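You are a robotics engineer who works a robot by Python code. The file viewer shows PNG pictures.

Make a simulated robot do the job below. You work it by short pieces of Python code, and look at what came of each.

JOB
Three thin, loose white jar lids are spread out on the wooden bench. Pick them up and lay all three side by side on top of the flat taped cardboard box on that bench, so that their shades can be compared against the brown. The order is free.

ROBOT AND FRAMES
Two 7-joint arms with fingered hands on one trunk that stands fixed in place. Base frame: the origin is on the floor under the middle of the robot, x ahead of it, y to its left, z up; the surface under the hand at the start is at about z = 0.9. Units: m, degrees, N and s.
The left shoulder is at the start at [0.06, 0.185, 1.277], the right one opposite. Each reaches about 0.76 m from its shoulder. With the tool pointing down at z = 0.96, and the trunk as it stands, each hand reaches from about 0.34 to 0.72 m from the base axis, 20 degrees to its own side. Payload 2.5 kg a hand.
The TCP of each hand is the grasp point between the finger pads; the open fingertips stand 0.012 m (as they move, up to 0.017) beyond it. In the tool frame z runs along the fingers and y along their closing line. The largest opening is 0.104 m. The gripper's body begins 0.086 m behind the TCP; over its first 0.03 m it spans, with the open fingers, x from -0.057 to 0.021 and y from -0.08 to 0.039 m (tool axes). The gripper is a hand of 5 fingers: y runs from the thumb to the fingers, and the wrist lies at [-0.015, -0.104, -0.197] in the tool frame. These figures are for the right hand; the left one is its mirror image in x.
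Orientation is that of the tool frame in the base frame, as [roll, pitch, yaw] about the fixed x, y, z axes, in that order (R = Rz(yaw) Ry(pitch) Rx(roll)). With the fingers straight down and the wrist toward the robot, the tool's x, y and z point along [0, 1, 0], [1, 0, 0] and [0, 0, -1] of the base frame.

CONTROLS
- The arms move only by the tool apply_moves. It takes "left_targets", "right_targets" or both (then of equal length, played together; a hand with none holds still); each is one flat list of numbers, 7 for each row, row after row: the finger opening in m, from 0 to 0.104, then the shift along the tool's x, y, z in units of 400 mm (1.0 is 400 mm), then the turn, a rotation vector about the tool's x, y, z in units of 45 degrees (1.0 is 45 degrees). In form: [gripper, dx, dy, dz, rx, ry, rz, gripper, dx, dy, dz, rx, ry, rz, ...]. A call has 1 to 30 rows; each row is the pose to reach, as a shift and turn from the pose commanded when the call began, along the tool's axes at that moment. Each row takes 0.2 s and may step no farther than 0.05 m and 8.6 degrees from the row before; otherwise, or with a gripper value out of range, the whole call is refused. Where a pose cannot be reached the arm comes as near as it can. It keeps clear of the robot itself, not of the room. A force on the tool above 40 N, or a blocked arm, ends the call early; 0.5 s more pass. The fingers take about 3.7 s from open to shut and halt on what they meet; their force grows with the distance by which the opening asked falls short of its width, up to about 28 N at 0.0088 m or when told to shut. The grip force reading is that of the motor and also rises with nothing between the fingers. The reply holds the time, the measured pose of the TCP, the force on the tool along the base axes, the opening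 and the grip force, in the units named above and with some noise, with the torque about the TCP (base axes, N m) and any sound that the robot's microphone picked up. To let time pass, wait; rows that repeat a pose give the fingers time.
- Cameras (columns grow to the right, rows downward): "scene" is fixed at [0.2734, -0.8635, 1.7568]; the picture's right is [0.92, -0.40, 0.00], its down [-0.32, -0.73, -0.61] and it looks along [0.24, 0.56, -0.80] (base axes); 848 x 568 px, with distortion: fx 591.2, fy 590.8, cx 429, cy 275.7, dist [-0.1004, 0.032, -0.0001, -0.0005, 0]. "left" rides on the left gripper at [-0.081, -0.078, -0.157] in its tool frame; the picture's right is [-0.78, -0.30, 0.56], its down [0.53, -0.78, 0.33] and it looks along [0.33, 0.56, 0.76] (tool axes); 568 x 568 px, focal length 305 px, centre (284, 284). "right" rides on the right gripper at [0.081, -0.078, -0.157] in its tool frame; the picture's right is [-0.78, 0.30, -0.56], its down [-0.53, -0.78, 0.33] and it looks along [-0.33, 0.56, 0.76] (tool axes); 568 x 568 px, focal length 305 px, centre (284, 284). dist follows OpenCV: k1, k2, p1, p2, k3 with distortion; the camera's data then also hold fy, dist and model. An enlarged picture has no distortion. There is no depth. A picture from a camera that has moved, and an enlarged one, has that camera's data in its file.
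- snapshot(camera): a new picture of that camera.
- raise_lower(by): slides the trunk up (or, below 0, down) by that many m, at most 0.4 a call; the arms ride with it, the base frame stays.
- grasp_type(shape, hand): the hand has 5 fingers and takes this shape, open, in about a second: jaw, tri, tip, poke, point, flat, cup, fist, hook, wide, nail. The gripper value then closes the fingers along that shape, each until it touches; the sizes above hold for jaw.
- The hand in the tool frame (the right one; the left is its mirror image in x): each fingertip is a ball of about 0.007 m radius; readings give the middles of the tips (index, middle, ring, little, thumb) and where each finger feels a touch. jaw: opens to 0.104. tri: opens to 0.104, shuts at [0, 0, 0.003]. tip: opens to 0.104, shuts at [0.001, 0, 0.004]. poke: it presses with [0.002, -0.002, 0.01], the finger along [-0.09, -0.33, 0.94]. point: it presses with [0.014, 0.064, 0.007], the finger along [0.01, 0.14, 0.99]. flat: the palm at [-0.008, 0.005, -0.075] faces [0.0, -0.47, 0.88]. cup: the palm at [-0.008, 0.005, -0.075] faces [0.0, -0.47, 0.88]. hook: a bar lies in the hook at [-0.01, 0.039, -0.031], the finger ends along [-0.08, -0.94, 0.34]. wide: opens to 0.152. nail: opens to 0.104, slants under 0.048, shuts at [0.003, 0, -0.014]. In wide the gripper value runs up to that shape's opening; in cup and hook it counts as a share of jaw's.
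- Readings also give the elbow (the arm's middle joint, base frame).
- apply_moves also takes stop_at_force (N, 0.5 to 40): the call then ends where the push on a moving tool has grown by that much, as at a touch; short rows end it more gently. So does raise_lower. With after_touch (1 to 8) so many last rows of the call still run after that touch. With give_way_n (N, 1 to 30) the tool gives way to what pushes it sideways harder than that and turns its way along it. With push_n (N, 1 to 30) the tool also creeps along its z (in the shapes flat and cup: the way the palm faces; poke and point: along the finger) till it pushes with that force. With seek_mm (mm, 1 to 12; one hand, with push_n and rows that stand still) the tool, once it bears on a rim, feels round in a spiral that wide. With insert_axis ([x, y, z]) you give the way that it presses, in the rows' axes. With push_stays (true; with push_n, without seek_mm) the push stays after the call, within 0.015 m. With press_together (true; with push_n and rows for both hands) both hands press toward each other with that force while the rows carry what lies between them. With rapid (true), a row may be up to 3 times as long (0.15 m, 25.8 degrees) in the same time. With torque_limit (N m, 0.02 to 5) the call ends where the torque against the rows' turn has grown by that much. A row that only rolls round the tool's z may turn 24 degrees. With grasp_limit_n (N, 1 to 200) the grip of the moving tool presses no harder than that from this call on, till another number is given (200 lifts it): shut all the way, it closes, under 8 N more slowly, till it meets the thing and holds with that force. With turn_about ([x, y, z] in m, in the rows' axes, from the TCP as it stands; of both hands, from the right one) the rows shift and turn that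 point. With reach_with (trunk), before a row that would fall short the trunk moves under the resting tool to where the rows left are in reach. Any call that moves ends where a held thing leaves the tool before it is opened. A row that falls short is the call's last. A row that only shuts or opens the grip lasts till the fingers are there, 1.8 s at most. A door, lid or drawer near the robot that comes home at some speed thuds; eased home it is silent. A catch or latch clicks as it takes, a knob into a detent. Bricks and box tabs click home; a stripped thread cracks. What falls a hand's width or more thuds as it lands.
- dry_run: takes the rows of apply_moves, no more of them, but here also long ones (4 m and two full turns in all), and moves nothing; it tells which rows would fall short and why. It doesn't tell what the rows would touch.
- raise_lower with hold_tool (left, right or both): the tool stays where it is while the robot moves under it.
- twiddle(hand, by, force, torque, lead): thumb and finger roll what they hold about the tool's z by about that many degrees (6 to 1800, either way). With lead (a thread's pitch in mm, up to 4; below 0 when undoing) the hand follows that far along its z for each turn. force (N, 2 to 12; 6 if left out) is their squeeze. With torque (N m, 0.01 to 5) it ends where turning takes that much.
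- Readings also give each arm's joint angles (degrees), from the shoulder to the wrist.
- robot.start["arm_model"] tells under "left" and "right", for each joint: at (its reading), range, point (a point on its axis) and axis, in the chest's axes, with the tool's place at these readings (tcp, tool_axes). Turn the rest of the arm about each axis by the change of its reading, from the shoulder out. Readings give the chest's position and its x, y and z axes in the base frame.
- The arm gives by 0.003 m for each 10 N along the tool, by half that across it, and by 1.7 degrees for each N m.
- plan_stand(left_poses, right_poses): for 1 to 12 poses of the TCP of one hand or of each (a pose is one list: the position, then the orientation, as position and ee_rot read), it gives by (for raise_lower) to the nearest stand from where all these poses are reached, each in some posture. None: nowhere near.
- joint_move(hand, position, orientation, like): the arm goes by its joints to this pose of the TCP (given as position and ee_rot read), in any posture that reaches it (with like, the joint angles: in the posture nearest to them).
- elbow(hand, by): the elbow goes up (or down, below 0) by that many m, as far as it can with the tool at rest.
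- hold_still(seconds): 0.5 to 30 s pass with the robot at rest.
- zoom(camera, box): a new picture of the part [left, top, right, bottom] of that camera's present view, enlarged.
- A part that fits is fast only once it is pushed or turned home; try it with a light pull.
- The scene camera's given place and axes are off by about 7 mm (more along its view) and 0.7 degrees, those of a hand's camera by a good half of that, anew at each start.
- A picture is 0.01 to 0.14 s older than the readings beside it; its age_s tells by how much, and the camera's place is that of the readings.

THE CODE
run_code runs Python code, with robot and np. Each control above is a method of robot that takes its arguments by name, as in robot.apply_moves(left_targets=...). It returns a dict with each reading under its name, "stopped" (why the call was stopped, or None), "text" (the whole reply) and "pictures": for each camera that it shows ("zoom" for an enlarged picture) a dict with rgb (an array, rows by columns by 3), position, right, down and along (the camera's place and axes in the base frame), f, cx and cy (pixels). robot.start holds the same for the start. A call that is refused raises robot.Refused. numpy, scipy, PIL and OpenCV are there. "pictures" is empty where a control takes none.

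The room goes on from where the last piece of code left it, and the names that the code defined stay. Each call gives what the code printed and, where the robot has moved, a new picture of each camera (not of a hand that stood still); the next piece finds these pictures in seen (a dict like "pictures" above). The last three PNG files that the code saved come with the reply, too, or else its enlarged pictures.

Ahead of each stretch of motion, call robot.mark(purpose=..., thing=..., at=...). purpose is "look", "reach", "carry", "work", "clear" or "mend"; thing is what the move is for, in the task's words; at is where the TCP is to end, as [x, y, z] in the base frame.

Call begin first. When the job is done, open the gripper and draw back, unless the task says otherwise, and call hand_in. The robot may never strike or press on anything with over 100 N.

Request:
begin()

```text
The code runs in /workdir/runs/start0.
time_s: 0.0
left_position: [0.5284, -0.0935, 1.2113]
left_ee_rot: [180.0, 0.0, 89.9]
left_contact_force: [0.1, 0.0, 0.1]
left_moment: [0.01, -0.01, 0.01]
left_gripper_width: 0.104
left_gripper_force: 0.0
left_shape: jaw
left_fingertips: [[-0.007, 0.0576, 0.0038], [0.011, 0.059, 0.0046], [0.0279, 0.0604, 0.0], [0.0423, 0.0577, -0.0188], [0.0002, -0.0588, 0.0028]]
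left_joint angles: [107.2, -2.7, -85.7, 64.9, -110.1, 86.3, -112.5]
left_elbow: [0.3157, 0.1505, 1.3562]
right_position: [0.2784, -0.4269, 1.2119]
right_ee_rot: [179.9, 0.1, 90.0]
right_contact_force: [0.0, 0.1, 0.3]
right_moment: [0.0, -0.02, -0.04]
right_gripper_width: 0.1039
right_gripper_force: 0.0
right_shape: jaw
right_fingertips: [[0.0053, 0.0583, 0.0032], [-0.0112, 0.0589, 0.0036], [-0.0289, 0.0593, -0.0002], [-0.0434, 0.0574, -0.0195], [-0.0002, -0.0589, 0.0024]]
right_joint angles: [-15.3, 65.7, 73.3, 117.2, 84.7, -112.7, 4.0]
right_elbow: [0.0414, -0.4368, 1.1866]
trunk travel left (down, up): [-0.672, 0.268]
chest position: [0.0001, 0.0003, 1.2771]
chest axes: [[1.0, -0.0002, 0.0], [0.0002, 1.0, 0.0], [0.0, 0.0, 1.0]]
at 0 s; pictures: scene, right, left
```

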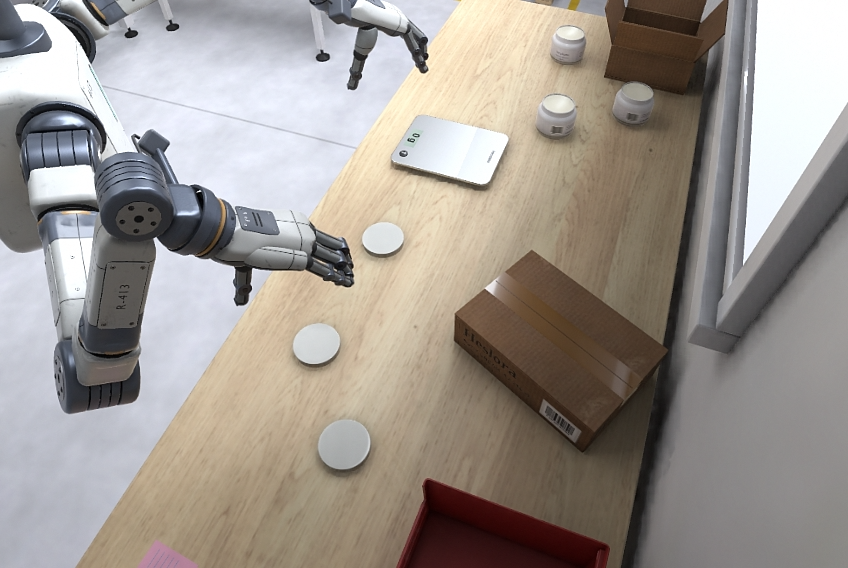

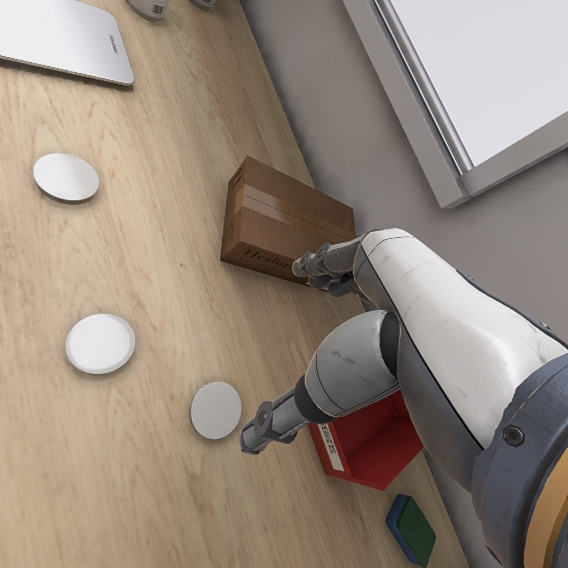

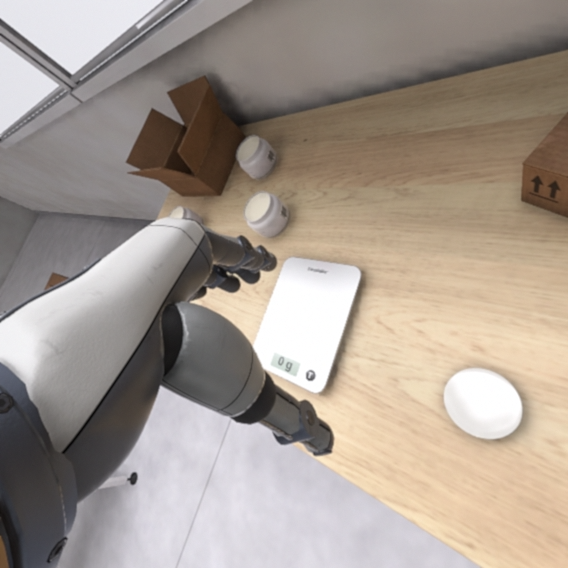

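```python
import cv2, json
from PIL import Image
S=robot.start
print(S.keys())
for k,v in S['pictures'].items():
    print(k,{a:(b if a!='rgb' else b.shape) for a,b in v.items()})
print(S['arm_model'])
z1=robot.zoom(camera='scene',box=[343,200,423,280])
z2=robot.zoom(camera='scene',box=[277,305,357,385])
z3=robot.zoom(camera='scene',box=[304,405,384,485])
for z in (z1,z2,z3): print({a:(b if a!='rgb' else b.shape) for a,b in z['pictures']['zoom'].items()})
```

```text
dict_keys(['stopped', 'text', 'time_s', 'left_position', 'left_ee_rot', 'left_contact_force', 'left_moment', 'left_gripper_width', 'left_gripper_force', 'left_shape', 'left_fingertips', 'left_joint angles', 'left_elbow', 'right_position', 'right_ee_rot', 'right_contact_force', 'right_moment', 'right_gripper_width', 'right_gripper_force', 'right_shape', 'right_fingertips', 'right_joint angles', 'right_elbow', 'trunk travel left (down, up)', 'chest position', 'chest axes', 'pictures', 'arm_model'])
scene {'position': array([ 0.2734, -0.8635,  1.7568]), 'right': array([ 0.9156, -0.402 ,  0.    ]), 'down': array([-0.3197, -0.7283, -0.6061]), 'along': array([ 0.2437,  0.555 , -0.7954]), 'f': 591.2, 'cx': 429.0, 'cy': 275.7, 'fy': 590.8, 'dist': array([-1.004e-01,  3.200e-02, -1.000e-04, -5.000e-04,  0.000e+00]), 'model': 'radial', 'age_s': 0.072, 'rgb': (568, 848, 3)}
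right {'position': array([ 0.2001, -0.3453,  1.3703]), 'right': array([ 0.2953, -0.7756,  0.5579]), 'down': array([-0.7775, -0.5344, -0.3315]), 'along': array([ 0.5553, -0.3358, -0.7608]), 'f': 304.7, 'cx': 284.0, 'cy': 284.0, 'age_s': 0.023, 'rgb': (568, 568, 3)}
left {'position': array([ 0.4507, -0.1756,  1.3673]), 'right': array([-0.2965, -0.7764, -0.5563]), 'down': array([-0.7779,  0.5342, -0.3309]), 'along': array([ 0.554 ,  0.3345, -0.7623]), 'f': 304.7, 'cx': 284.0, 'cy': 284.0, 'age_s': 0.022, 'rgb': (568, 568, 3)}
{'left': {'at': [107.22, -2.69, -85.67, 64.88, -110.1, 86.31, -112.49], 'range': [[-66.0, 170.0], [-23.0, 147.0], [-147.0, 147.0], [2.0, 144.0], [-164.0, 164.0], [-115.0, 115.0], [-172.0, 172.0]], 'point': [[0.06, 0.1262, 0.0], [0.06, 0.185, 0.0], [0.1373, 0.1812, 0.024], [0.3163, 0.1524, 0.081], [0.3628, 0.0833, 0.1007], [0.4236, -0.0796, 0.1322], [0.4567, -0.0796, 0.0883]], 'axis': [[0.0, -1.0, 0.0], [-0.296, 0.0, 0.9552], [-0.9541, 0.0469, -0.2957], [0.2918, -0.0755, -0.9535], [-0.3443, 0.9218, -0.1783], [0.7378, 0.3831, 0.5558], [-0.6016, -0.0004, 0.7988]], 'slides': [False, False, False, False, False, False, False], 'tcp': [0.528, -0.0946, -0.065], 'tool_axes': [[-0.0007, 1.0, 0.0], [1.0, 0.0007, -0.0003], [-0.0003, 0.0, -1.0]]}, 'right': {'at': [-15.33, 65.69, 73.27, 117.16, 84.72, -112.74, 4.03], 'range': [[-66.0, 170.0], [-23.0, 147.0], [-147.0, 147.0], [2.0, 144.0], [-164.0, 164.0], [-115.0, 115.0], [-172.0, 172.0]], 'point': [[0.06, -0.1262, 0.0], [0.06, -0.185, 0.0], [0.0512, -0.2588, -0.0322], [0.0408, -0.439, -0.0919], [0.0852, -0.4534, -0.0202], [0.174, -0.4418, 0.1323], [0.2071, -0.4419, 0.0883]], 'axis': [[0.0, -1.0, 0.0], [-0.9644, 0.0, 0.2644], [-0.1088, -0.9113, -0.397], [-0.8542, -0.1185, 0.5063], [0.5021, 0.0652, 0.8624], [0.056, -0.9975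, 0.0428], [0.6019, -0.0005, -0.7986]], 'slides': [False, False, False, False, False, False, False], 'tcp': [0.2785, -0.4269, -0.065], 'tool_axes': [[0.0001, 1.0, -0.0005], [1.0, -0.0001, 0.0001], [0.0001, -0.0005, -1.0]]}}
{'position': array([ 0.2734, -0.8635,  1.7568]), 'right': array([ 0.9156, -0.402 ,  0.    ]), 'down': array([-0.3197, -0.7283, -0.6061]), 'along': array([ 0.2437,  0.555 , -0.7954]), 'f': 4208.8, 'cx': 752.3, 'cy': 541.0, 'age_s': 0.072, 'rgb': (572, 848, 3)}
{'position': array([ 0.2734, -0.8635,  1.7568]), 'right': array([ 0.9156, -0.402 ,  0.    ]), 'down': array([-0.3197, -0.7283, -0.6061]), 'along': array([ 0.2437,  0.555 , -0.7954]), 'f': 4167.6, 'cx': 1219.2, 'cy': -207.2, 'age_s': 0.072, 'rgb': (572, 848, 3)}
{'position': array([ 0.2734, -0.8635,  1.7568]), 'right': array([ 0.9156, -0.402 ,  0.    ]), 'down': array([-0.3197, -0.7283, -0.6061]), 'along': array([ 0.2437,  0.555 , -0.7954]), 'f': 4079.2, 'cx': 1018.1, 'cy': -897.8, 'age_s': 0.072, 'rgb': (572, 848, 3)}
at 0 s; pictures: 002_zoom.png, 003_zoom.png, 004_zoom.png
```

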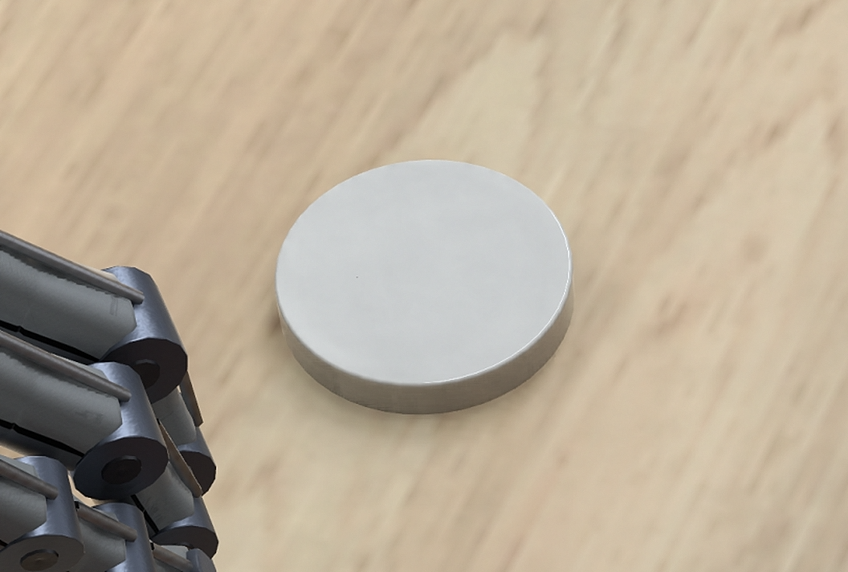

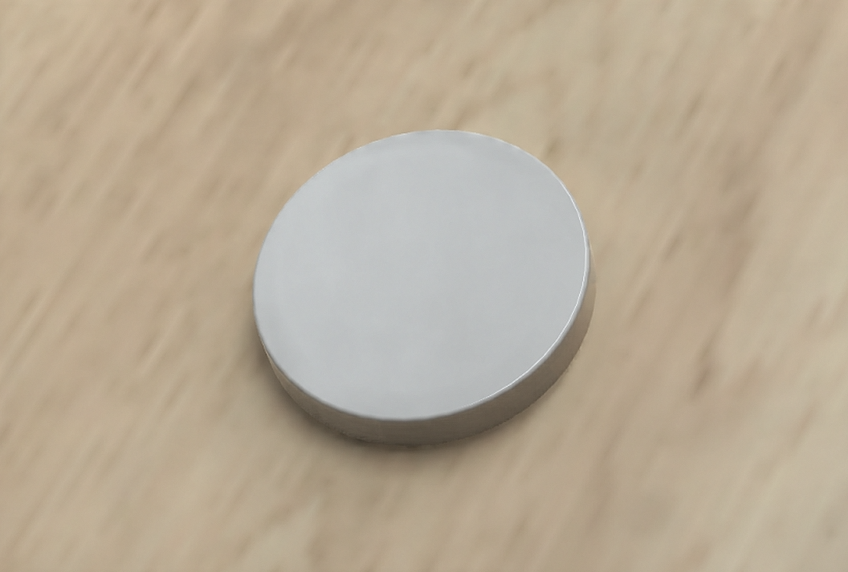

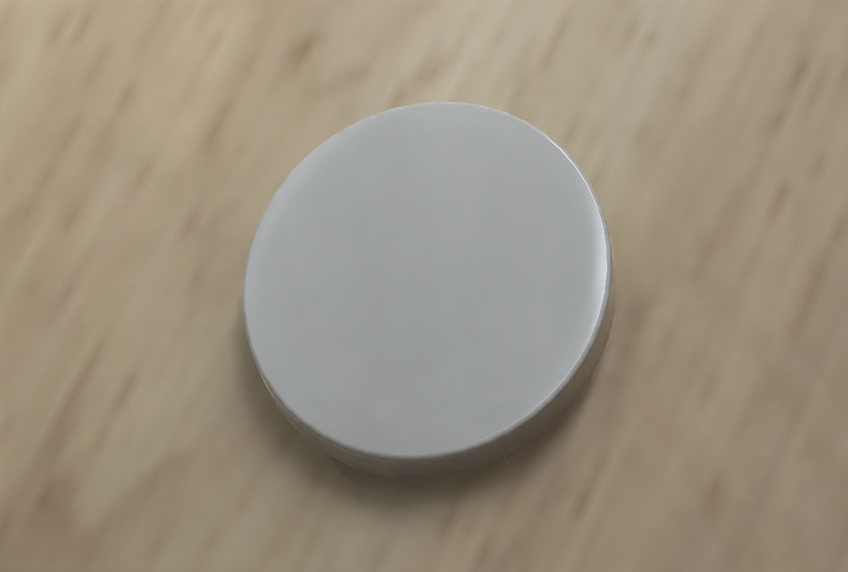

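```python
ZS=[z['pictures']['zoom'] for z in (z1,z2,z3)]
ZR=[robot.zoom(camera='right',box=b)['pictures']['zoom'] for b in ([16,128,116,228],[50,294,150,394],[166,360,266,460])]
```

```text
at 0 s; pictures: 005_zoom.png, 006_zoom.png, 007_zoom.png
```

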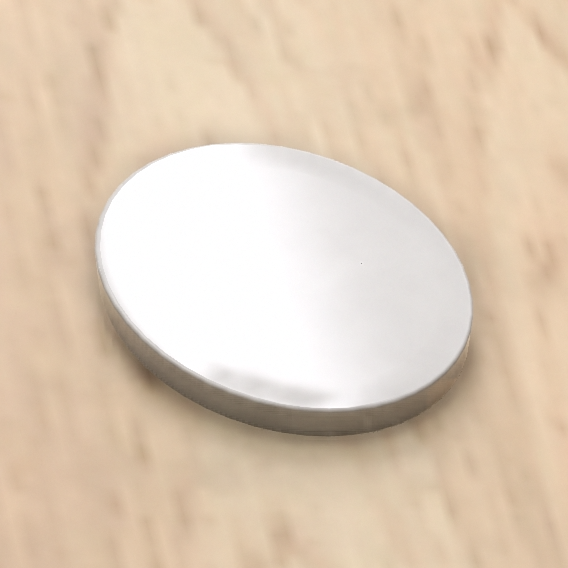

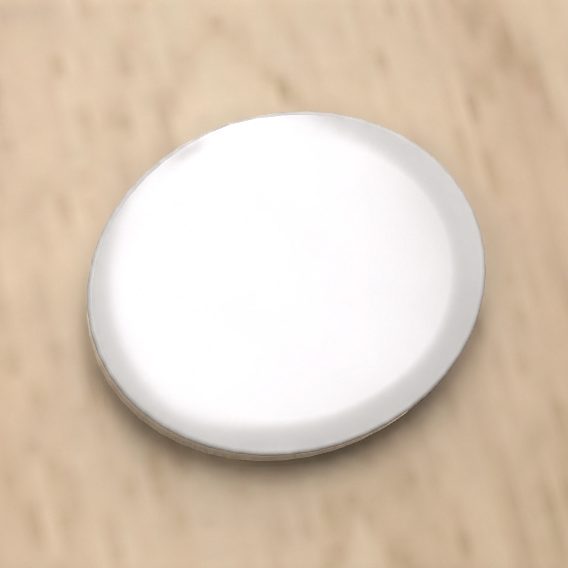

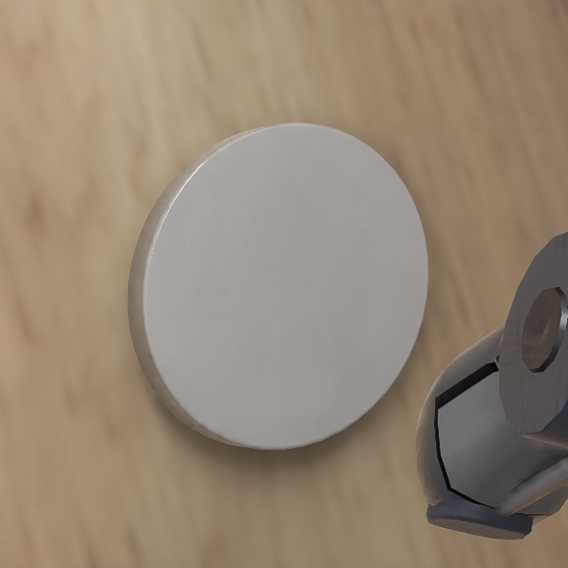

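```python
ZL=robot.zoom(camera='left',box=[428,350,538,460])['pictures']['zoom']
BS=robot.zoom(camera='scene',box=[440,240,680,460])['pictures']['zoom']
BR=robot.zoom(camera='right',box=[205,140,375,310])['pictures']['zoom']
```

```text
at 0 s; pictures: 008_zoom.png, 009_zoom.png, 010_zoom.png
```

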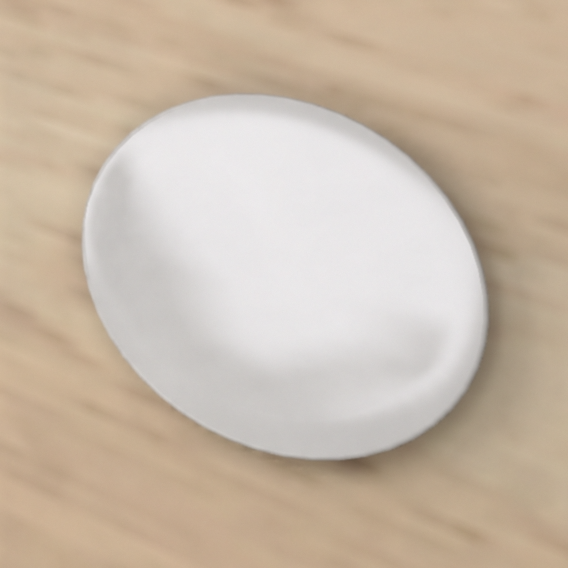

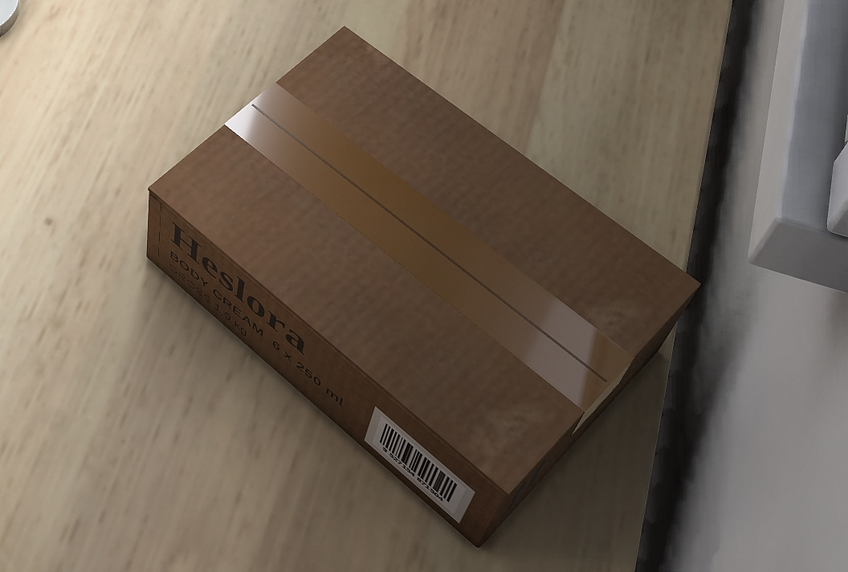

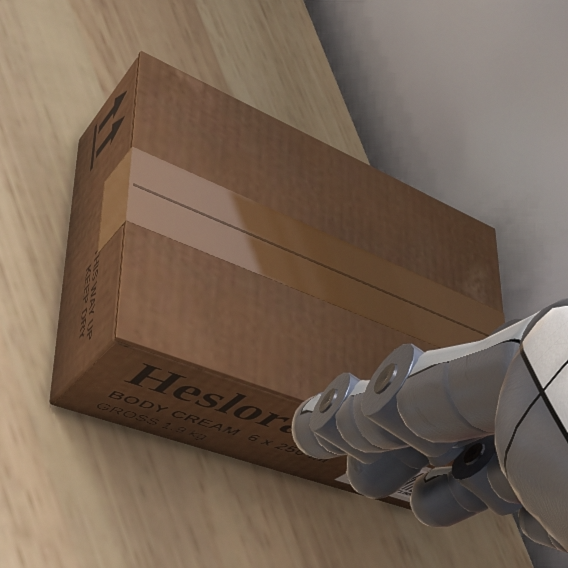

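```python
from scipy.optimize import least_squares
from scipy.spatial.transform import Rotation as Rot
np.set_printoptions(precision=4,suppress=True,linewidth=150)
def ray(c,uv):
    u,v=uv
    x=(u-c['cx'])/c['f']; y=(v-c['cy'])/c.get('fy',c['f'])
    if 'dist' in c:
        K=np.array([[c['f'],0,c['cx']],[0,c['fy'],c['cy']],[0,0,1]])
        x,y=cv2.undistortPoints(np.array([[[u,v]]],float),K,np.array(c['dist']))[0,0]
    d=x*np.array(c['right'])+y*np.array(c['down'])+np.array(c['along'])
    return np.array(c['position']),d/np.linalg.norm(d)
def onz(c,uv,z):
    p,d=ray(c,uv); return p+d*(z-p[2])/d[2]
def proj(c,P):
    q=np.array(P)-c['position']; x,y,w=q@c['right'],q@c['down'],q@c['along']
    x=x/w;y=y/w
    if 'dist' in c:
        k=c['dist'];r2=x*x+y*y;s=1+k[0]*r2+k[1]*r2*r2
        x,y=x*s+2*k[2]*x*y+k[3]*(r2+2*x*x),y*s+k[2]*(r2+2*y*y)+2*k[3]*x*y
    return np.stack([c['f']*x+c['cx'],c.get('fy',c['f'])*y+c['cy']],-1)
def tri(*obs):
    A=np.zeros((3,3));b=np.zeros(3);rs=[ray(c,uv) for c,uv in obs]
    for p,d in rs:
        M=np.eye(3)-np.outer(d,d);A+=M;b+=M@p
    X=np.linalg.solve(A,b)
    return X,[round(float(np.linalg.norm(np.cross(X-p,d))),4) for p,d in rs]
print('box')
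for a,b in [((345,26),(141,51)),((149,188),(116,338)),((700,284),(495,229)),((147,257),(50,402))]:
    print(tri((BS,a),(BR,b)))
print('lids')
print(tri((ZS[0],(423,272)),(ZR[0],(284,277)),(ZL,(285,277))))
print(tri((ZS[0],(423,272)),(ZR[0],(284,277))),tri((ZL,(285,277)),(ZR[0],(284,277))))
print(tri((ZS[1],(421,275)),(ZR[1],(287,283))))
print(tri((ZS[2],(426,280)),(ZR[2],(286,286))))
def circ(c,pts,z):
    P=np.array([onz(c,p,z)[:2] for p in pts])
    r=least_squares(lambda x:np.linalg.norm(P-x[:2],axis=1)-x[2],[*P.mean(0),.04])
    return r.x,np.abs(r.fun).max().round(4)
ES=[[(276,282),(430,160),(570,260),(420,384),(318,200),(525,186),(530,343),(320,358)],
    [(254,295),(440,130),(588,255),(400,420),(320,170),(545,165),(540,365),(300,390)],
    [(244,295),(440,102),(608,270),(410,458),(310,155),(555,145),(550,398),(300,420)]]
ER=[[(97,245),(230,143),(472,310),(330,410),(400,195),(180,366)],
    [(88,305),(305,112),(485,262),(260,454),(150,170),(430,157),(420,399)],
    [(143,300),(300,123),(428,270),(275,450),(190,175),(390,165),(380,400),(180,408)]]
for z in (0.9,0.91,0.92):
  print(z)
  for i in range(3): print(circ(ZS[i],ES[i],z),circ(ZR[i],ER[i],z))
  print(circ(ZL,[(83,240),(250,94),(488,315),(325,460),(420,170),(150,385)],z))
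```

```text
box
(array([ 0.6873, -0.3506,  0.9832]), [0.0075, 0.0075])
(array([ 0.5106, -0.4145,  0.9839]), [0.0075, 0.0075])
(array([ 0.777, -0.608,  0.987]), [0.0075, 0.0075])
(array([ 0.5118, -0.4148,  0.9024]), [0.0072, 0.0072])
lids
(array([ 0.4764, -0.1635,  0.9146]), [0.0111, 0.0062, 0.0061])
(array([ 0.4841, -0.1575,  0.9038]), [0.0079, 0.0079]) (array([ 0.4717, -0.1639,  0.9097]), [0.002, 0.002])
(array([ 0.2963, -0.333 ,  0.9139]), [0.008, 0.008])
(array([ 0.282 , -0.5157,  0.9154]), [0.0075, 0.0075])
0.9
(array([ 0.4917, -0.146 ,  0.0397]), np.float64(0.0006)) (array([ 0.4807, -0.1629,  0.0398]), np.float64(0.0001))
(array([ 0.3047, -0.3205,  0.0398]), np.float64(0.0004)) (array([ 0.2931, -0.3359,  0.04  ]), np.float64(0.0002))
(array([ 0.2901, -0.5067,  0.0394]), np.float64(0.0004)) (array([ 0.2788, -0.5237,  0.0402]), np.float64(0.0002))
(array([ 0.4734, -0.1605,  0.0402]), np.float64(0.0003))
0.91
(array([ 0.4892, -0.1544,  0.0392]), np.float64(0.0006)) (array([ 0.4747, -0.1668,  0.039 ]), np.float64(0.0001))
(array([ 0.3044, -0.3268,  0.0393]), np.float64(0.0004)) (array([ 0.2912, -0.3361,  0.0391]), np.float64(0.0002))
(array([ 0.2899, -0.5109,  0.039 ]), np.float64(0.0004)) (array([ 0.2771, -0.5199,  0.0394]), np.float64(0.0002))
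(array([ 0.4729, -0.1608,  0.0394]), np.float64(0.0003))
0.92
(array([ 0.4866, -0.1628,  0.0388]), np.float64(0.0006)) (array([ 0.4687, -0.1706,  0.0381]), np.float64(0.0001))
(array([ 0.304 , -0.3331,  0.0388]), np.float64(0.0004)) (array([ 0.2892, -0.3363,  0.0383]), np.float64(0.0002))
(array([ 0.2897, -0.515 ,  0.0385]), np.float64(0.0004)) (array([ 0.2755, -0.5161,  0.0385]), np.float64(0.0002))
(array([ 0.4724, -0.1612,  0.0385]), np.float64(0.0003))
at 0 s; pictures: none, as the robot has not moved
```

```python
def pose(r,h='right'):
    return np.array(r[h+'_position']),Rot.from_euler('xyz',r[h+'_ee_rot'],degrees=True).as_matrix()
def tips(r,h='right'):
    p,R=pose(r,h); return p+np.array(r[h+'_fingertips'])@R.T
def draw(c,pts,name,rad=0.007):
    im=np.ascontiguousarray(c['rgb']).copy()
    for P in pts:
        uv=proj(c,P); w=(P-c['position'])@c['along']
        cv2.circle(im,tuple(int(round(a)) for a in uv),max(1,int(c['f']*rad/w)),(255,0,0),1,cv2.LINE_AA)
        cv2.circle(im,tuple(int(round(a)) for a in uv),2,(0,255,0),-1)
    Image.fromarray(im).save(name)
HR=robot.zoom(camera='scene',box=[225,230,365,320])['pictures']['zoom']
HL=robot.zoom(camera='scene',box=[325,15,450,100])['pictures']['zoom']
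HH=robot.zoom(camera='right',box=[180,235,410,465])['pictures']['zoom']
draw(HR,tips(S),'a.png');draw(HL,tips(S,'left'),'b.png');draw(HH,tips(S),'c.png')
```

```text
at 0 s; pictures: a.png, b.png, c.png
```

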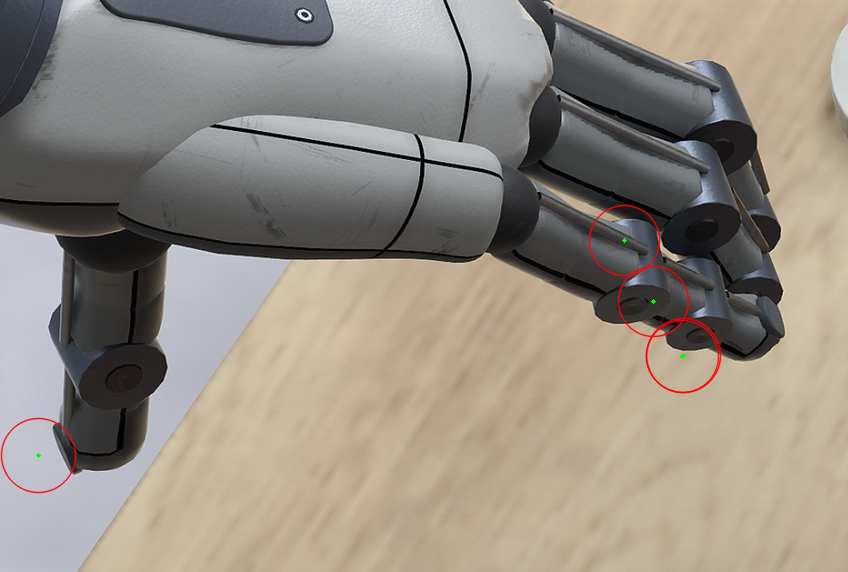

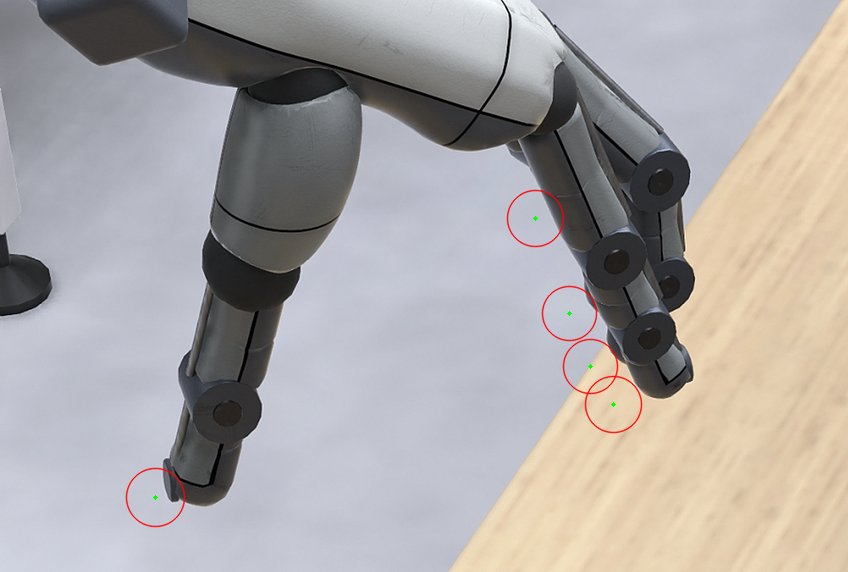

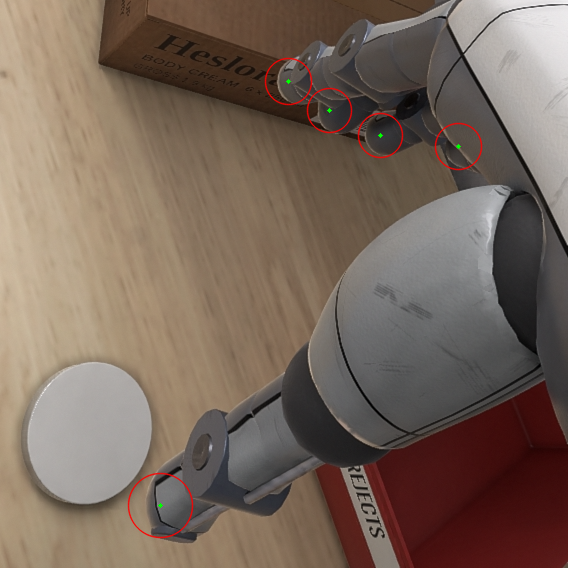

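```python
def corr(c,e):
    c=dict(c); M=np.stack([c['right'],c['down'],c['along']],1)
    c['position']=c['position']+M@e[:3]
    M=M@Rot.from_rotvec(e[3:]).as_matrix()
    c['right'],c['down'],c['along']=M.T
    return c
TR,TL=tips(S),tips(S,'left')
PS,PR,PL=[S['pictures'][k] for k in ('scene','right','left')]
known=[(0,HR,(105,433),TR[4]),(0,HR,(745,327),TR[3]),(0,HL,(203,476),TL[4]),(0,HL,(661,371),TL[0]),
       (1,HH,(177,503),TR[4]),(1,HH,(297,80),TR[0]),(1,HH,(334,110),TR[1]),(1,HH,(383,134),TR[2])]
pts=[[(0,BS,(345,26)),(1,BR,(141,51))],[(0,BS,(149,188)),(1,BR,(116,338))],[(0,BS,(700,284)),(1,BR,(495,229))],[(0,BS,(147,257)),(1,BR,(50,402))],
     [(0,BS,(252,105)),(1,BR,(133,185))]]
pts[0].append((2,PL,(523.5,163.5)))
circs=[[(0,ZS[i],ES[i]),(1,ZR[i],ER[i])] for i in range(3)]
circs[0].append((2,ZL,[(83,240),(250,94),(488,315),(325,460),(420,170),(150,385)]))
def res(x):
    E=x[:18].reshape(3,6);X=x[18:33].reshape(5,3);C=x[33:39].reshape(3,2);zt,rad=x[39:41]
    r=[E[0]/np.array([.004,.004,.007,.007,.007,.007]),E[1]/np.array([.0025,.0025,.004,.004,.004,.004]),E[2]/np.array([.0025,.0025,.004,.004,.004,.004])]
    for k,c,uv,P in known:
        p,d=ray(corr(c,E[k]),uv); r.append(np.cross(P-p,d)/.0012)
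    for P,ob in zip(X,pts):
        for k,c,uv in ob:
            p,d=ray(corr(c,E[k]),uv); r.append(np.cross(P-p,d)/(.0006 if c is not PL else .002))
    for cc,ob in zip(C,circs):
        for k,c,uvs in ob:
            c2=corr(c,E[k]); r.append([(np.linalg.norm(onz(c2,uv,zt)[:2]-cc)-rad)/.0008 for uv in uvs])
    r.append((X[[1,2,4],2]-X[0,2])/.0007)
    return np.concatenate(r)
x0=np.r_[np.zeros(18),[.687,-.35,.983,.51,-.41,.983,.777,-.608,.983,.51,-.41,.9,.6,-.38,.983],[.474,-.163,.293,-.335,.28,-.518],.912,.039]
sol=least_squares(res,x0);x=sol.x
E=x[:18].reshape(3,6);print(E,x[18:33].reshape(5,3),x[33:39].reshape(3,2),x[39:],sol.cost,sep='\n')
cB=corr(BS,E[0]);zb=x[20]
print([onz(cB,uv,zb) for uv in [(149,188),(345,26),(700,284),(509,494)]])
cS=corr(PS,E[0])
print('table edge',[onz(cS,uv,.9) for uv in [(78,567),(240,325),(355,150),(460,3)]])
print('bin',tri((cS,(426,481)),(corr(PR,E[1]),(330,470))),[onz(cS,uv,.98) for uv in [(426,481),(608,546)]])
# lid thickness
c=corr(ZS[0],E[0])
for t in (.009,.010,.011,.012,.013):
    a=np.linspace(0,6.283,200);P=np.c_[x[33]+x[40]*np.cos(a),x[34]+x[40]*np.sin(a),np.full(200,x[39]-t)]
    print(t,proj(c,P)[:,1].max())
AM=S['arm_model']['right']
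def fk(q,m=AM):
    R=np.eye(3);t=np.zeros(3);P=[]
    for i in range(7):
        p=np.array(m['point'][i]);P.append(R@p+t)
        Ri=Rot.from_rotvec(np.array(m['axis'][i])/np.linalg.norm(m['axis'][i])*np.radians(q[i]-m['at'][i])).as_matrix()
        t=R@(p-Ri@p)+t;R=R@Ri
    return R@np.array(m['tcp'])+t,R@np.array(m['tool_axes']).T,np.array(P)
for e in (2,5,10,15,20,30):
    q=list(AM['at']);q[3]=e;p,R,P=fk(q);print(e,np.linalg.norm(P[5]-P[1]),R.T@(P[5]-p))
```

```text
[[-0.005   0.0013 -0.0013 -0.0065 -0.009   0.006 ]
 [-0.0015  0.0001 -0.0043  0.0017 -0.0039  0.0021]
 [ 0.001   0.0005 -0.001  -0.0011  0.0011 -0.0007]]
[[ 0.6739 -0.3498  0.986 ]
 [ 0.5    -0.4128  0.9857]
 [ 0.7659 -0.6052  0.9861]
 [ 0.5014 -0.4128  0.9032]
 [ 0.5873 -0.3828  0.9862]]
[[ 0.4708 -0.1622]
 [ 0.2879 -0.3314]
 [ 0.2737 -0.514 ]]
[0.9148 0.0389]
9.988964684459239
[array([ 0.5003, -0.4129,  0.986 ]), array([ 0.6741, -0.3496,  0.986 ]), array([ 0.766 , -0.6051,  0.986 ]), array([ 0.5929, -0.6683,  0.986 ])]
table edge [array([-0.1273, -0.533 ,  0.9   ]), array([ 0.1769, -0.2333,  0.9   ]), array([0.5088, 0.1108, 0.9   ]), array([0.9924, 0.5907, 0.9   ])]
bin (array([ 0.2984, -0.6501,  1.0273]), [0.0515, 0.0515]) [array([ 0.3556, -0.633 ,  0.98  ]), array([ 0.5294, -0.8025,  0.98  ])]
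0.009 406.5536553871226
0.01 408.9649456270139
0.011 411.3727131110692
0.012 413.77696555346785
0.013 416.1777106458823
2 0.5307060295454928 [-0.015  -0.1045 -0.1973]
5 0.5313279817159926 [-0.015  -0.1045 -0.1973]
10 0.5315555452494676 [-0.015  -0.1045 -0.1973]
15 0.5307716207388976 [-0.015  -0.1045 -0.1973]
20 0.5289777020204179 [-0.015  -0.1045 -0.1973]
30 0.5223754742112204 [-0.015  -0.1045 -0.1973]
at 0 s; pictures: none, as the robot has not moved
```

```python
LID=x[33:39].reshape(3,2).copy(); ZT=0.903; ZB=0.986
A0=np.array([.5003,-.4129]);U=np.array([.341,-.940]);V=np.array([.940,.341])
def ori(psi,th,ph=0):
    # psi: heading of closing line; th: roll about it, index side down
    R0=np.array([[0,1,0],[1,0,0],[0,0,-1.]]).T
    return Rot.from_euler('z',psi,degrees=True).as_matrix()@Rot.from_euler('y',-ph,degrees=True).as_matrix()@Rot.from_euler('x',-th,degrees=True).as_matrix()@R0
def eul(R): return Rot.from_matrix(R).as_euler('xyz',degrees=True)
W=np.array([-.015,-.1045,-.1973]);G=np.array([.001,0,.007])
def P6(c,R): return [float(a) for a in (*(np.array(c)-R@G),*eul(R))]
print(ori(15,47))
PLC=[A0+s*U+.05*V for s in (.05,.133,.216)];print(PLC)
cases={'C':([*LID[2],ZT+.008],ori(10,48)),'P3':([*PLC[2],ZB+.008],ori(17,48)),'A':([*LID[0],ZT+.008],ori(35,22)),'P2':([*PLC[1],ZB+.008],ori(10,22)),'B':([*LID[1],ZT+.008],ori(25,0)),'P1':([*PLC[0],ZB+.008],ori(10,0))}
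for k,(c,R) in cases.items():
    w=np.array(c)-R@G+R@W
    print(k,w,np.linalg.norm(w-[.06,-.185,1.197]).round(4),robot.plan_stand(right_poses=[P6(c,R)])['text'])
print(robot.plan_stand(right_poses=[P6(c,R) for c,R in cases.values()]))
```

```text
[[-0.1765  0.9659  0.1893]
 [ 0.6588  0.2588 -0.7064]
 [-0.7314  0.     -0.682 ]]
[array([ 0.5644, -0.4428]), array([ 0.5927, -0.5209]), array([ 0.621 , -0.5989])]
C [ 0.1463 -0.3931  1.0596] 0.2639 by: 0.0
P3 [ 0.4798 -0.4945  1.1426] 0.5244 by: None
A [ 0.3498 -0.1716  1.1064] 0.3039 by: 0.0
P2 [ 0.479  -0.4783  1.1894] 0.5115 by: None
B [ 0.1999 -0.39    1.1153] 0.2613 by: 0.0
P1 [ 0.4642 -0.4768  1.1983] 0.4985 by: -0.1
{'stopped': None, 'text': 'by: None', 'by': None, 'pictures': {}}
at 0 s; pictures: scene
```

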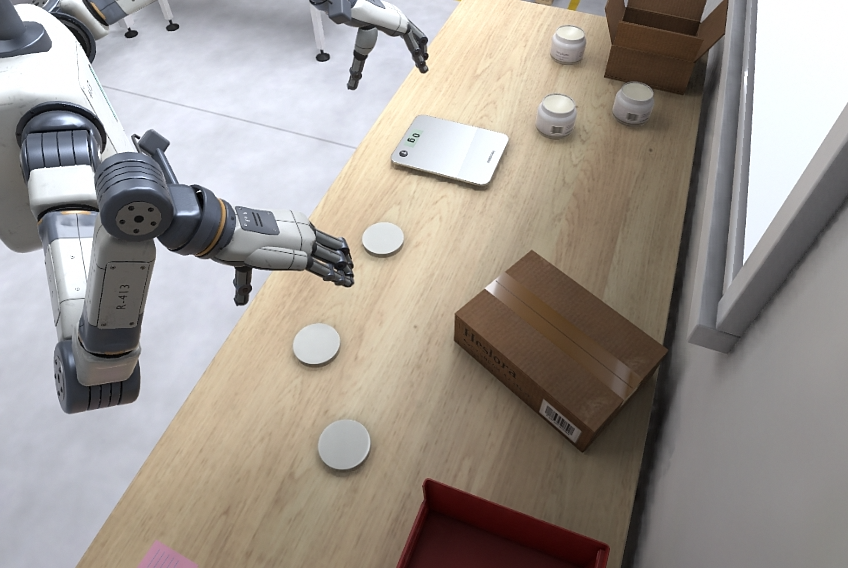

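```python
def rows(p0,R0,poses):
    out=[]
    for g,p,R in poses:
        out+= [float(g),*map(float,R0.T@(np.array(p)-p0)/.4),*map(float,np.degrees(Rot.from_matrix(R0.T@R).as_rotvec())/45)]
    return out
p0,R0=pose(S)
SH=np.array([.06,-.185,1.277])
for k in ('P1','P2','P3'):
    c,R=cases[k]
    for dz in (0,.09):
        p=np.array(c)-R@G+[0,0,dz]
        print(k,dz,np.linalg.norm(p+R@W-SH).round(4),robot.dry_run(right_targets=rows(p0,R0,[(.1,p,R)]))['text'])
```

```text
P1 0 0.5047 right hand would fall short: row 1 (row 1: joint 1, 5 at its end (1 is at the shoulder); short by 0.026 m and 1.0 degrees; another posture of the arm reaches the last pose; with reach_with the robot looks for a place from which the rows are in reach)
right fingertips at the last pose, as now bent (base frame): [[0.62, -0.428, 0.998], [0.624, -0.444, 0.997], [0.627, -0.461, 1.001], [0.628, -0.476, 1.02], [0.506, -0.454, 0.999]]
P1 0.09 0.4986 every row is in reach
right fingertips at the last pose, as now bent (base frame): [[0.62, -0.428, 1.088], [0.624, -0.444, 1.087], [0.627, -0.461, 1.091], [0.628, -0.476, 1.11], [0.506, -0.454, 1.089]]
P2 0 0.5189 right hand would fall short: row 1 (row 1: joint 1 at its end (1 is at the shoulder); short by 0.043 m and 3.0 degrees; another posture of the arm reaches the last pose; with reach_with the robot looks for a place from which the rows are in reach)
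right fingertips at the last pose, as now bent (base frame): [[0.648, -0.505, 0.996], [0.652, -0.52, 1.001], [0.655, -0.534, 1.011], [0.654, -0.541, 1.034], [0.534, -0.53, 0.999]]
P2 0.09 0.5115 every row is in reach
right fingertips at the last pose, as now bent (base frame): [[0.649, -0.505, 1.086], [0.652, -0.52, 1.091], [0.655, -0.534, 1.101], [0.654, -0.542, 1.124], [0.534, -0.53, 1.089]]
P3 0 0.5386 right hand would fall short: row 1 (row 1: joint 1 at its end (1 is at the shoulder); short by 0.07 m and 9.0 degrees; the last pose is in reach with the trunk moved by -0.05 m; with reach_with the robot looks for a place from which the rows are in reach)
right fingertips at the last pose, as now bent (base frame): [[0.674, -0.576, 0.992], [0.679, -0.587, 1.004], [0.681, -0.595, 1.02], [0.678, -0.592, 1.044], [0.563, -0.613, 0.998]]
P3 0.09 0.5234 right hand would fall short: row 1 (row 1: joint 1 at its end (1 is at the shoulder); short by 0.032 m and 4.0 degrees; another posture of the arm reaches the last pose; with reach_with the robot looks for a place from which the rows are in reach)
right fingertips at the last pose, as now bent (base frame): [[0.674, -0.576, 1.082], [0.679, -0.587, 1.094], [0.681, -0.595, 1.11], [0.678, -0.592, 1.134], [0.563, -0.613, 1.088]]
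at 0 s; pictures: scene
```

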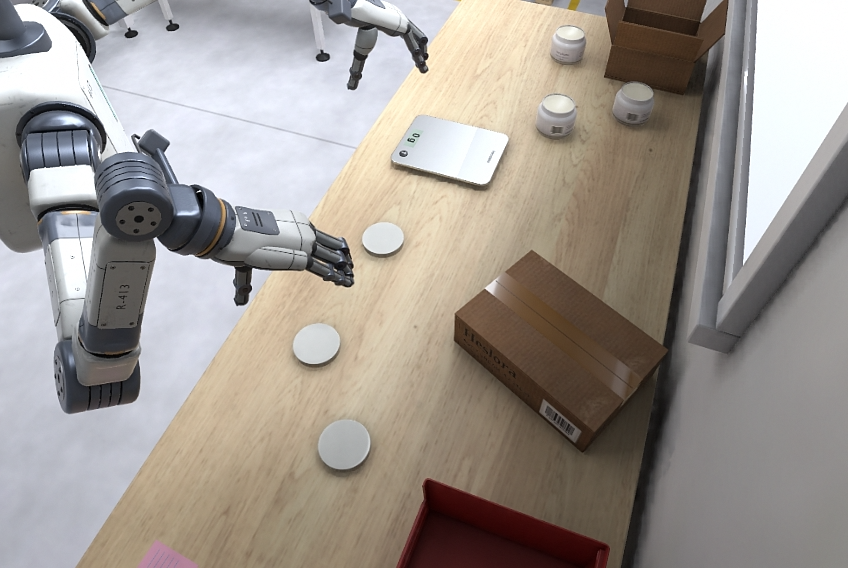

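```python
LO,HI=np.array(AM['range']).T
def ik(p,R,chest,ez,q0):
    def f(q):
        a,B,P=fk(q)
        return np.r_[(a+chest-p)*100,Rot.from_matrix(B@R.T).as_rotvec()*30,(P[3][2]+chest[2]-ez)*3]
    s=least_squares(f,np.clip(q0,LO+.1,HI-.1),bounds=(LO,HI))
    return s.x,np.linalg.norm(s.fun[:6]),fk(s.x)[2][3]+chest
CH=np.array([0,0,1.197])
for k,(c,R) in cases.items():
    print(k)
    for ez in (1.0,1.05,1.1,1.15,1.2):
        best=min((ik(np.array(c)-R@G,R,CH,ez,q0) for q0 in (AM['at'],[50,40,40,40,100,-60,0],[0,50,90,120,90,-90,40])),key=lambda t:round(t[1],2))
        print('  ',ez,best[0].round(0),round(best[1],2),best[2].round(3))
def dry(seq,dz=0,r=None):
    p0,R0=pose(r or S)
    t=robot.dry_run(right_targets=rows(p0,R0,[(.1,np.array(c)-R@G+[0,0,dz],R) for c,R in seq]))['text']
    return t.split('\nright fingertips')[0]
up=lambda k,h:(np.array(cases[k][0])+[0,0,h],cases[k][1])
print(dry([up('C',.06),up('C',0)],.08))
print(dry([up('C',.06),up('C',0),up('C',.05),([.45,-.55,1.02],ori(13,48)),up('P3',.025),up('P3',0)],.08))
```

```text
C
   1.0 [-40.  21.  49. 129.  27. -51. -42.] 0.0 [-0.088 -0.297  1.   ]
   1.05 [-52.  31.  46. 129.  21. -44. -23.] 0.0 [-0.108 -0.338  1.05 ]
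   1.1 [-64.  41.  47. 129.  12. -40.  -4.] 0.0 [-0.11  -0.372  1.1  ]
   1.15 [-66.  42.  47. 129.  11. -40.  -1.] 0.0 [-0.11  -0.376  1.106]
   1.2 [-66.  42.  47. 129.  11. -40.  -1.] 0.0 [-0.11  -0.376  1.106]
P3
   1.0 [ 66.  34.  14.  28.  11. -41. -75.] 0.04 [ 0.27  -0.34   1.125]
   1.05 [ 66.  34.  14.  28.  11. -41. -75.] 0.02 [ 0.27  -0.34   1.125]
   1.1 [ 66.  34.  14.  28.  11. -41. -75.] 0.01 [ 0.27  -0.34   1.126]
   1.15 [ 72.  47. -52.  28.  57. -33. -55.] 0.0 [ 0.249 -0.373  1.15 ]
   1.2 [  95.   46. -139.   28.  129.  -17.  -57.] 0.0 [ 0.258 -0.369  1.2  ]
A
   1.0 [ 26.  35. -30. 119.  24. -82.  -1.] 0.0 [ 0.174 -0.332  1.   ]
   1.05 [ 38.  47. -48. 119.  30. -75.  13.] 0.0 [ 0.191 -0.371  1.05 ]
   1.1 [ 54.  53. -68. 119.  33. -68.  25.] 0.0 [ 0.208 -0.39   1.1  ]
   1.15 [ 74.  55. -92. 119.  35. -61.  36.] 0.0 [ 0.224 -0.396  1.15 ]
   1.2 [  94.   53. -115.  119.   36.  -54.   47.] 0.0 [ 0.239 -0.388  1.2  ]
P2
   1.0 [ 65.  32.  14.  40.  13. -69. -53.] 0.02 [ 0.273 -0.334  1.12 ]
   1.05 [ 65.  32.  14.  40.  13. -69. -53.] 0.01 [ 0.273 -0.334  1.121]
   1.1 [ 65.  32.  14.  40.  13. -69. -53.] 0.0 [ 0.273 -0.334  1.121]
   1.15 [ 71.  49. -40.  40.  56. -59. -36.] 0.0 [ 0.24  -0.382  1.15 ]
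   1.2 [ 92.  55. -97.  40.  93. -45. -31.] 0.0 [ 0.233 -0.394  1.2  ]
B
   1.0 [-28.  34.  46. 130.  70. -87. -27.] 0.0 [-0.03  -0.348  1.   ]
   1.05 [-42.  44.  47. 130.  75. -72. -23.] 0.0 [-0.052 -0.383  1.05 ]
   1.1 [-56.  52.  51. 130.  80. -60. -20.] 0.0 [-0.06  -0.408  1.1  ]
   1.15 [-66.  57.  56. 130.  82. -52. -18.] 0.0 [-0.059 -0.42   1.132]
   1.2 [-66.  57.  56. 130.  82. -52. -18.] 0.0 [-0.059 -0.42   1.132]
P1
   1.0 [-66. 127.  37.  49. 145. -43. -37.] 0.01 [ 0.222 -0.395  1.252]
   1.05 [-66. 127.  37.  49. 145. -43. -37.] 0.01 [ 0.222 -0.395  1.252]
   1.1 [ 61.  32.  16.  49.  26. -88. -40.] 0.0 [ 0.267 -0.334  1.105]
   1.15 [ 69.  55. -43.  49.  77. -69. -25.] 0.0 [ 0.22  -0.398  1.15 ]
   1.2 [-66. 127.  37.  49. 145. -43. -37.] 0.0 [ 0.223 -0.394  1.252]
every row is in reach
every row is in reach
at 0 s; pictures: scene
```

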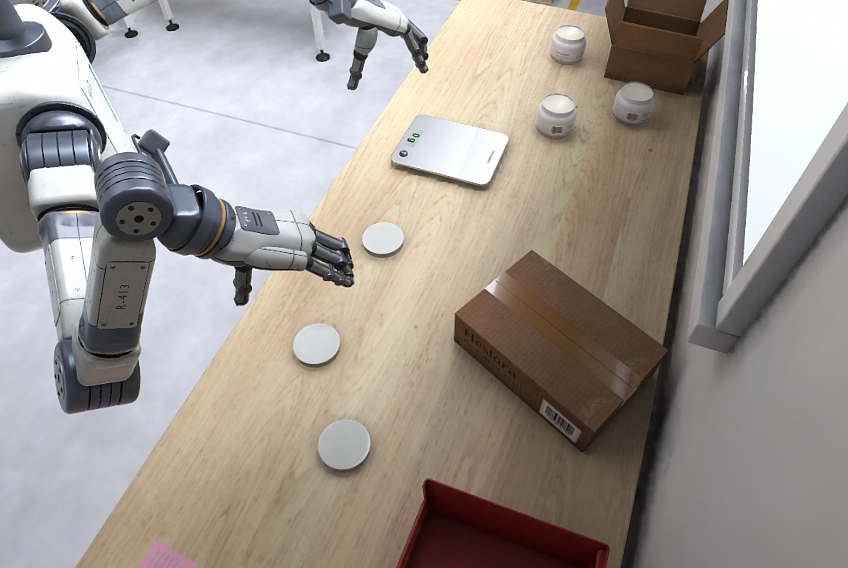

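```python
cR=corr(PR,E[1])
print('frame',tri((cS,(689,341)),(cR,(443,208))),tri((cS,(730,352)),(cR,(466,209))))
print('bin',tri((cS,(608,546)),(cR,(424,447))),tri((cS,(426,481)),(cR,(310,425))))
print('back edge',onz(cS,(655,400),.903),onz(cS,(700,110),.903))
seq=[up('C',.06),up('C',0),up('C',.05),([.45,-.55,1.02],ori(13,48)),up('P3',.025),up('P3',0),up('P3',.04),([.5,-.33,1.04],ori(25,30)),up('A',.05),up('A',0),up('A',.04),([.5,-.31,1.025],ori(25,22)),up('P2',.03),up('P2',0),up('P2',.04),([.42,-.41,1.03],ori(18,10)),up('B',.05),up('B',0),up('B',.05),([.42,-.38,1.025],ori(18,0)),up('P1',.03),up('P1',0)]
for n in (10,14,18,22):
    try: print(n,dry(seq[:n],.08))
    except Exception as e: print(e)
```

```text
frame (array([ 0.6804, -0.6656,  1.1647]), [0.0005, 0.0005]) (array([ 0.7006, -0.704 ,  1.1835]), [0.0014, 0.0014])
bin (array([ 0.4117, -0.8147,  1.065 ]), [0.0845, 0.0845]) (array([ 0.3274, -0.6367,  0.9755]), [0.0287, 0.0287])
back edge [ 0.7446 -0.6424  0.903 ] [ 1.2964 -0.0849  0.903 ]
10 every row is in reach
14 every row is in reach
18 every row is in reach
22 every row is in reach
at 0 s; pictures: scene
```

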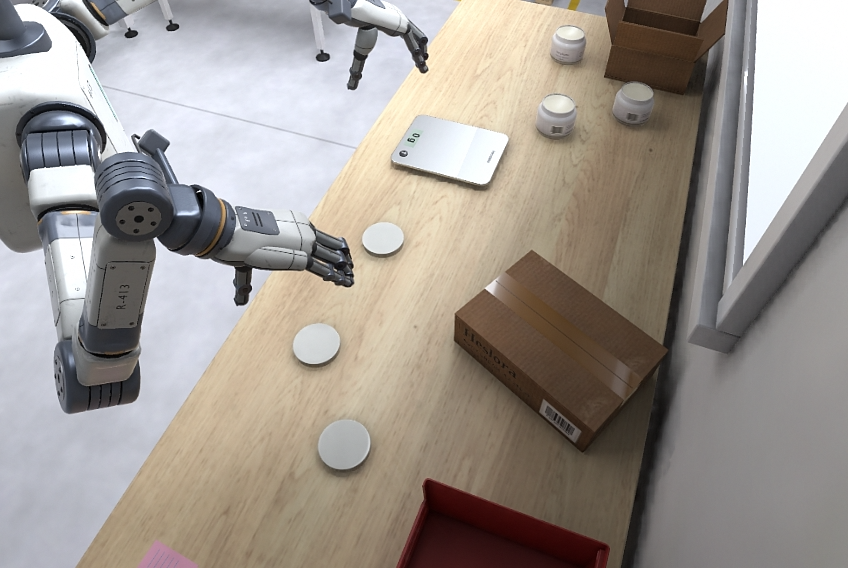

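```python
from scipy.interpolate import PchipInterpolator
last=S; cmd=pose(S)
def brief(r):
    print('stopped:',r['stopped'],'t',r['time_s'])
    for k in r:
        if k.startswith('right_') or k in('chest position',) or 'sound' in k: print(' ',k,r[k])
    print('  tips',tips(r)[[0,4]].round(4).tolist())
def plan(way,g0,g1,step=.035,ang=6.5,start=None,nmin=2):
    p0,R0=start or cmd
    K=np.array([np.r_[p0,0,0,0]]+[np.r_[p,np.degrees(Rot.from_matrix(R0.T@R).as_rotvec())] for p,R in way])
    cost=lambda D:np.maximum(np.linalg.norm(D[:,:3],axis=1)/step,np.linalg.norm(D[:,3:],axis=1)/ang)
    s=np.r_[0,np.cumsum(cost(np.diff(K,axis=0))+1e-6)]
    f=PchipInterpolator(s,K); t=np.linspace(0,s[-1],400); L=np.r_[0,np.cumsum(cost(np.diff(f(t),axis=0)))]
    n=max(nmin,int(np.ceil(L[-1])))
    while True:
        i=np.arange(n); v=np.minimum(1,np.minimum((i+1)/2.5,(n-i)/3.5))
        if v.sum()>=L[-1]: break
        n+=1
    Q=f(np.interp(np.cumsum(v)/v.sum()*L[-1],L,t))
    return [(g0+(g1-g0)*min(1,(j+1)/max(1,n//2)),q[:3],R0@Rot.from_rotvec(np.radians(q[3:])).as_matrix()) for j,q in enumerate(Q)]
def run(ps,**kw):
    global last,cmd
    last=robot.apply_moves(right_targets=rows(*cmd,ps),**kw)
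    cmd=pose(last) if last['stopped'] else (np.array(ps[-1][1]),ps[-1][2])
    brief(last); return last
def at(c,R): return (np.array(c,float)-R@G,R)
RC=ori(10,48)
robot.mark(purpose='reach',thing='white jar lid (right one)',at=[float(a) for a in at([*LID[2],ZT+.008],RC)[0]])
r=robot.grasp_type(shape='tip',hand='right');print(r['right_fingertips'])
last=robot.raise_lower(by=-0.085);brief(last);cmd=pose(last)
ps=plan([at([*LID[2],ZT+.075],ori(10,46)),at([*LID[2],ZT+.04],RC)],.104,.094)
d=robot.dry_run(right_targets=rows(*cmd,ps))['text'];print(len(ps),d)
if d.startswith('every'): run(ps)
```

```text
[[0.0006, 0.0576, 0.0029], [-0.0084, -0.0049, -0.042], [-0.0247, -0.0076, -0.0496], [-0.0358, -0.0102, -0.055], [-0.0002, -0.0589, 0.0024]]
stopped: None t 2.5
  right_position [0.2791, -0.4265, 1.1291]
  right_ee_rot [179.9, 0.1, 90.0]
  right_contact_force [-0.8, 0.8, -0.4]
  right_moment [-0.03, 0.01, -0.05]
  right_gripper_width 0.1037
  right_gripper_force 0.1
  right_shape tip
  right_fingertips [[0.001, 0.0576, 0.0017], [-0.0086, -0.0037, -0.0471], [-0.0247, -0.0075, -0.0549], [-0.0354, -0.0085, -0.0611], [0.0, -0.0603, 0.0011]]
  right_joint angles [-15.2, 66.0, 73.3, 117.0, 84.8, -112.9, 4.2]
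  right_elbow [0.0392, -0.4403, 1.0988]
  chest position [-0.0007, -0.0004, 1.1914]
  tips [[0.3367, -0.4255, 1.1275], [0.2188, -0.4265, 1.1279]]
11 every row is in reach
right fingertips at the last pose, as now bent (base frame): [[0.329, -0.5, 0.944], [0.263, -0.482, 0.985], [0.261, -0.487, 1.002], [0.261, -0.49, 1.014], [0.213, -0.522, 0.945]]
stopped: None t 5.1
  right_position [0.2716, -0.5094, 0.9461]
  right_ee_rot [-179.7, 48.1, 100.2]
  right_contact_force [1.0, -1.5, 0.3]
  right_moment [0.01, -0.04, 0.01]
  right_gripper_width 0.0953
  right_gripper_force 0.0
  right_shape tip
  right_fingertips [[0.0008, 0.0528, 0.0035], [-0.0086, -0.0037, -0.0471], [-0.0247, -0.0075, -0.0549], [-0.0354, -0.0085, -0.0611], [-0.0005, -0.0548, 0.0035]]
  right_joint angles [-38.3, 23.1, 53.9, 133.2, 31.3, -58.7, -43.4]
  right_elbow [-0.0796, -0.3065, 0.996]
  chest position [-0.0002, 0.0009, 1.1932]
  tips [[0.3239, -0.5023, 0.943], [0.2181, -0.5218, 0.9443]]
at 5 s; pictures: scene, right, left
```

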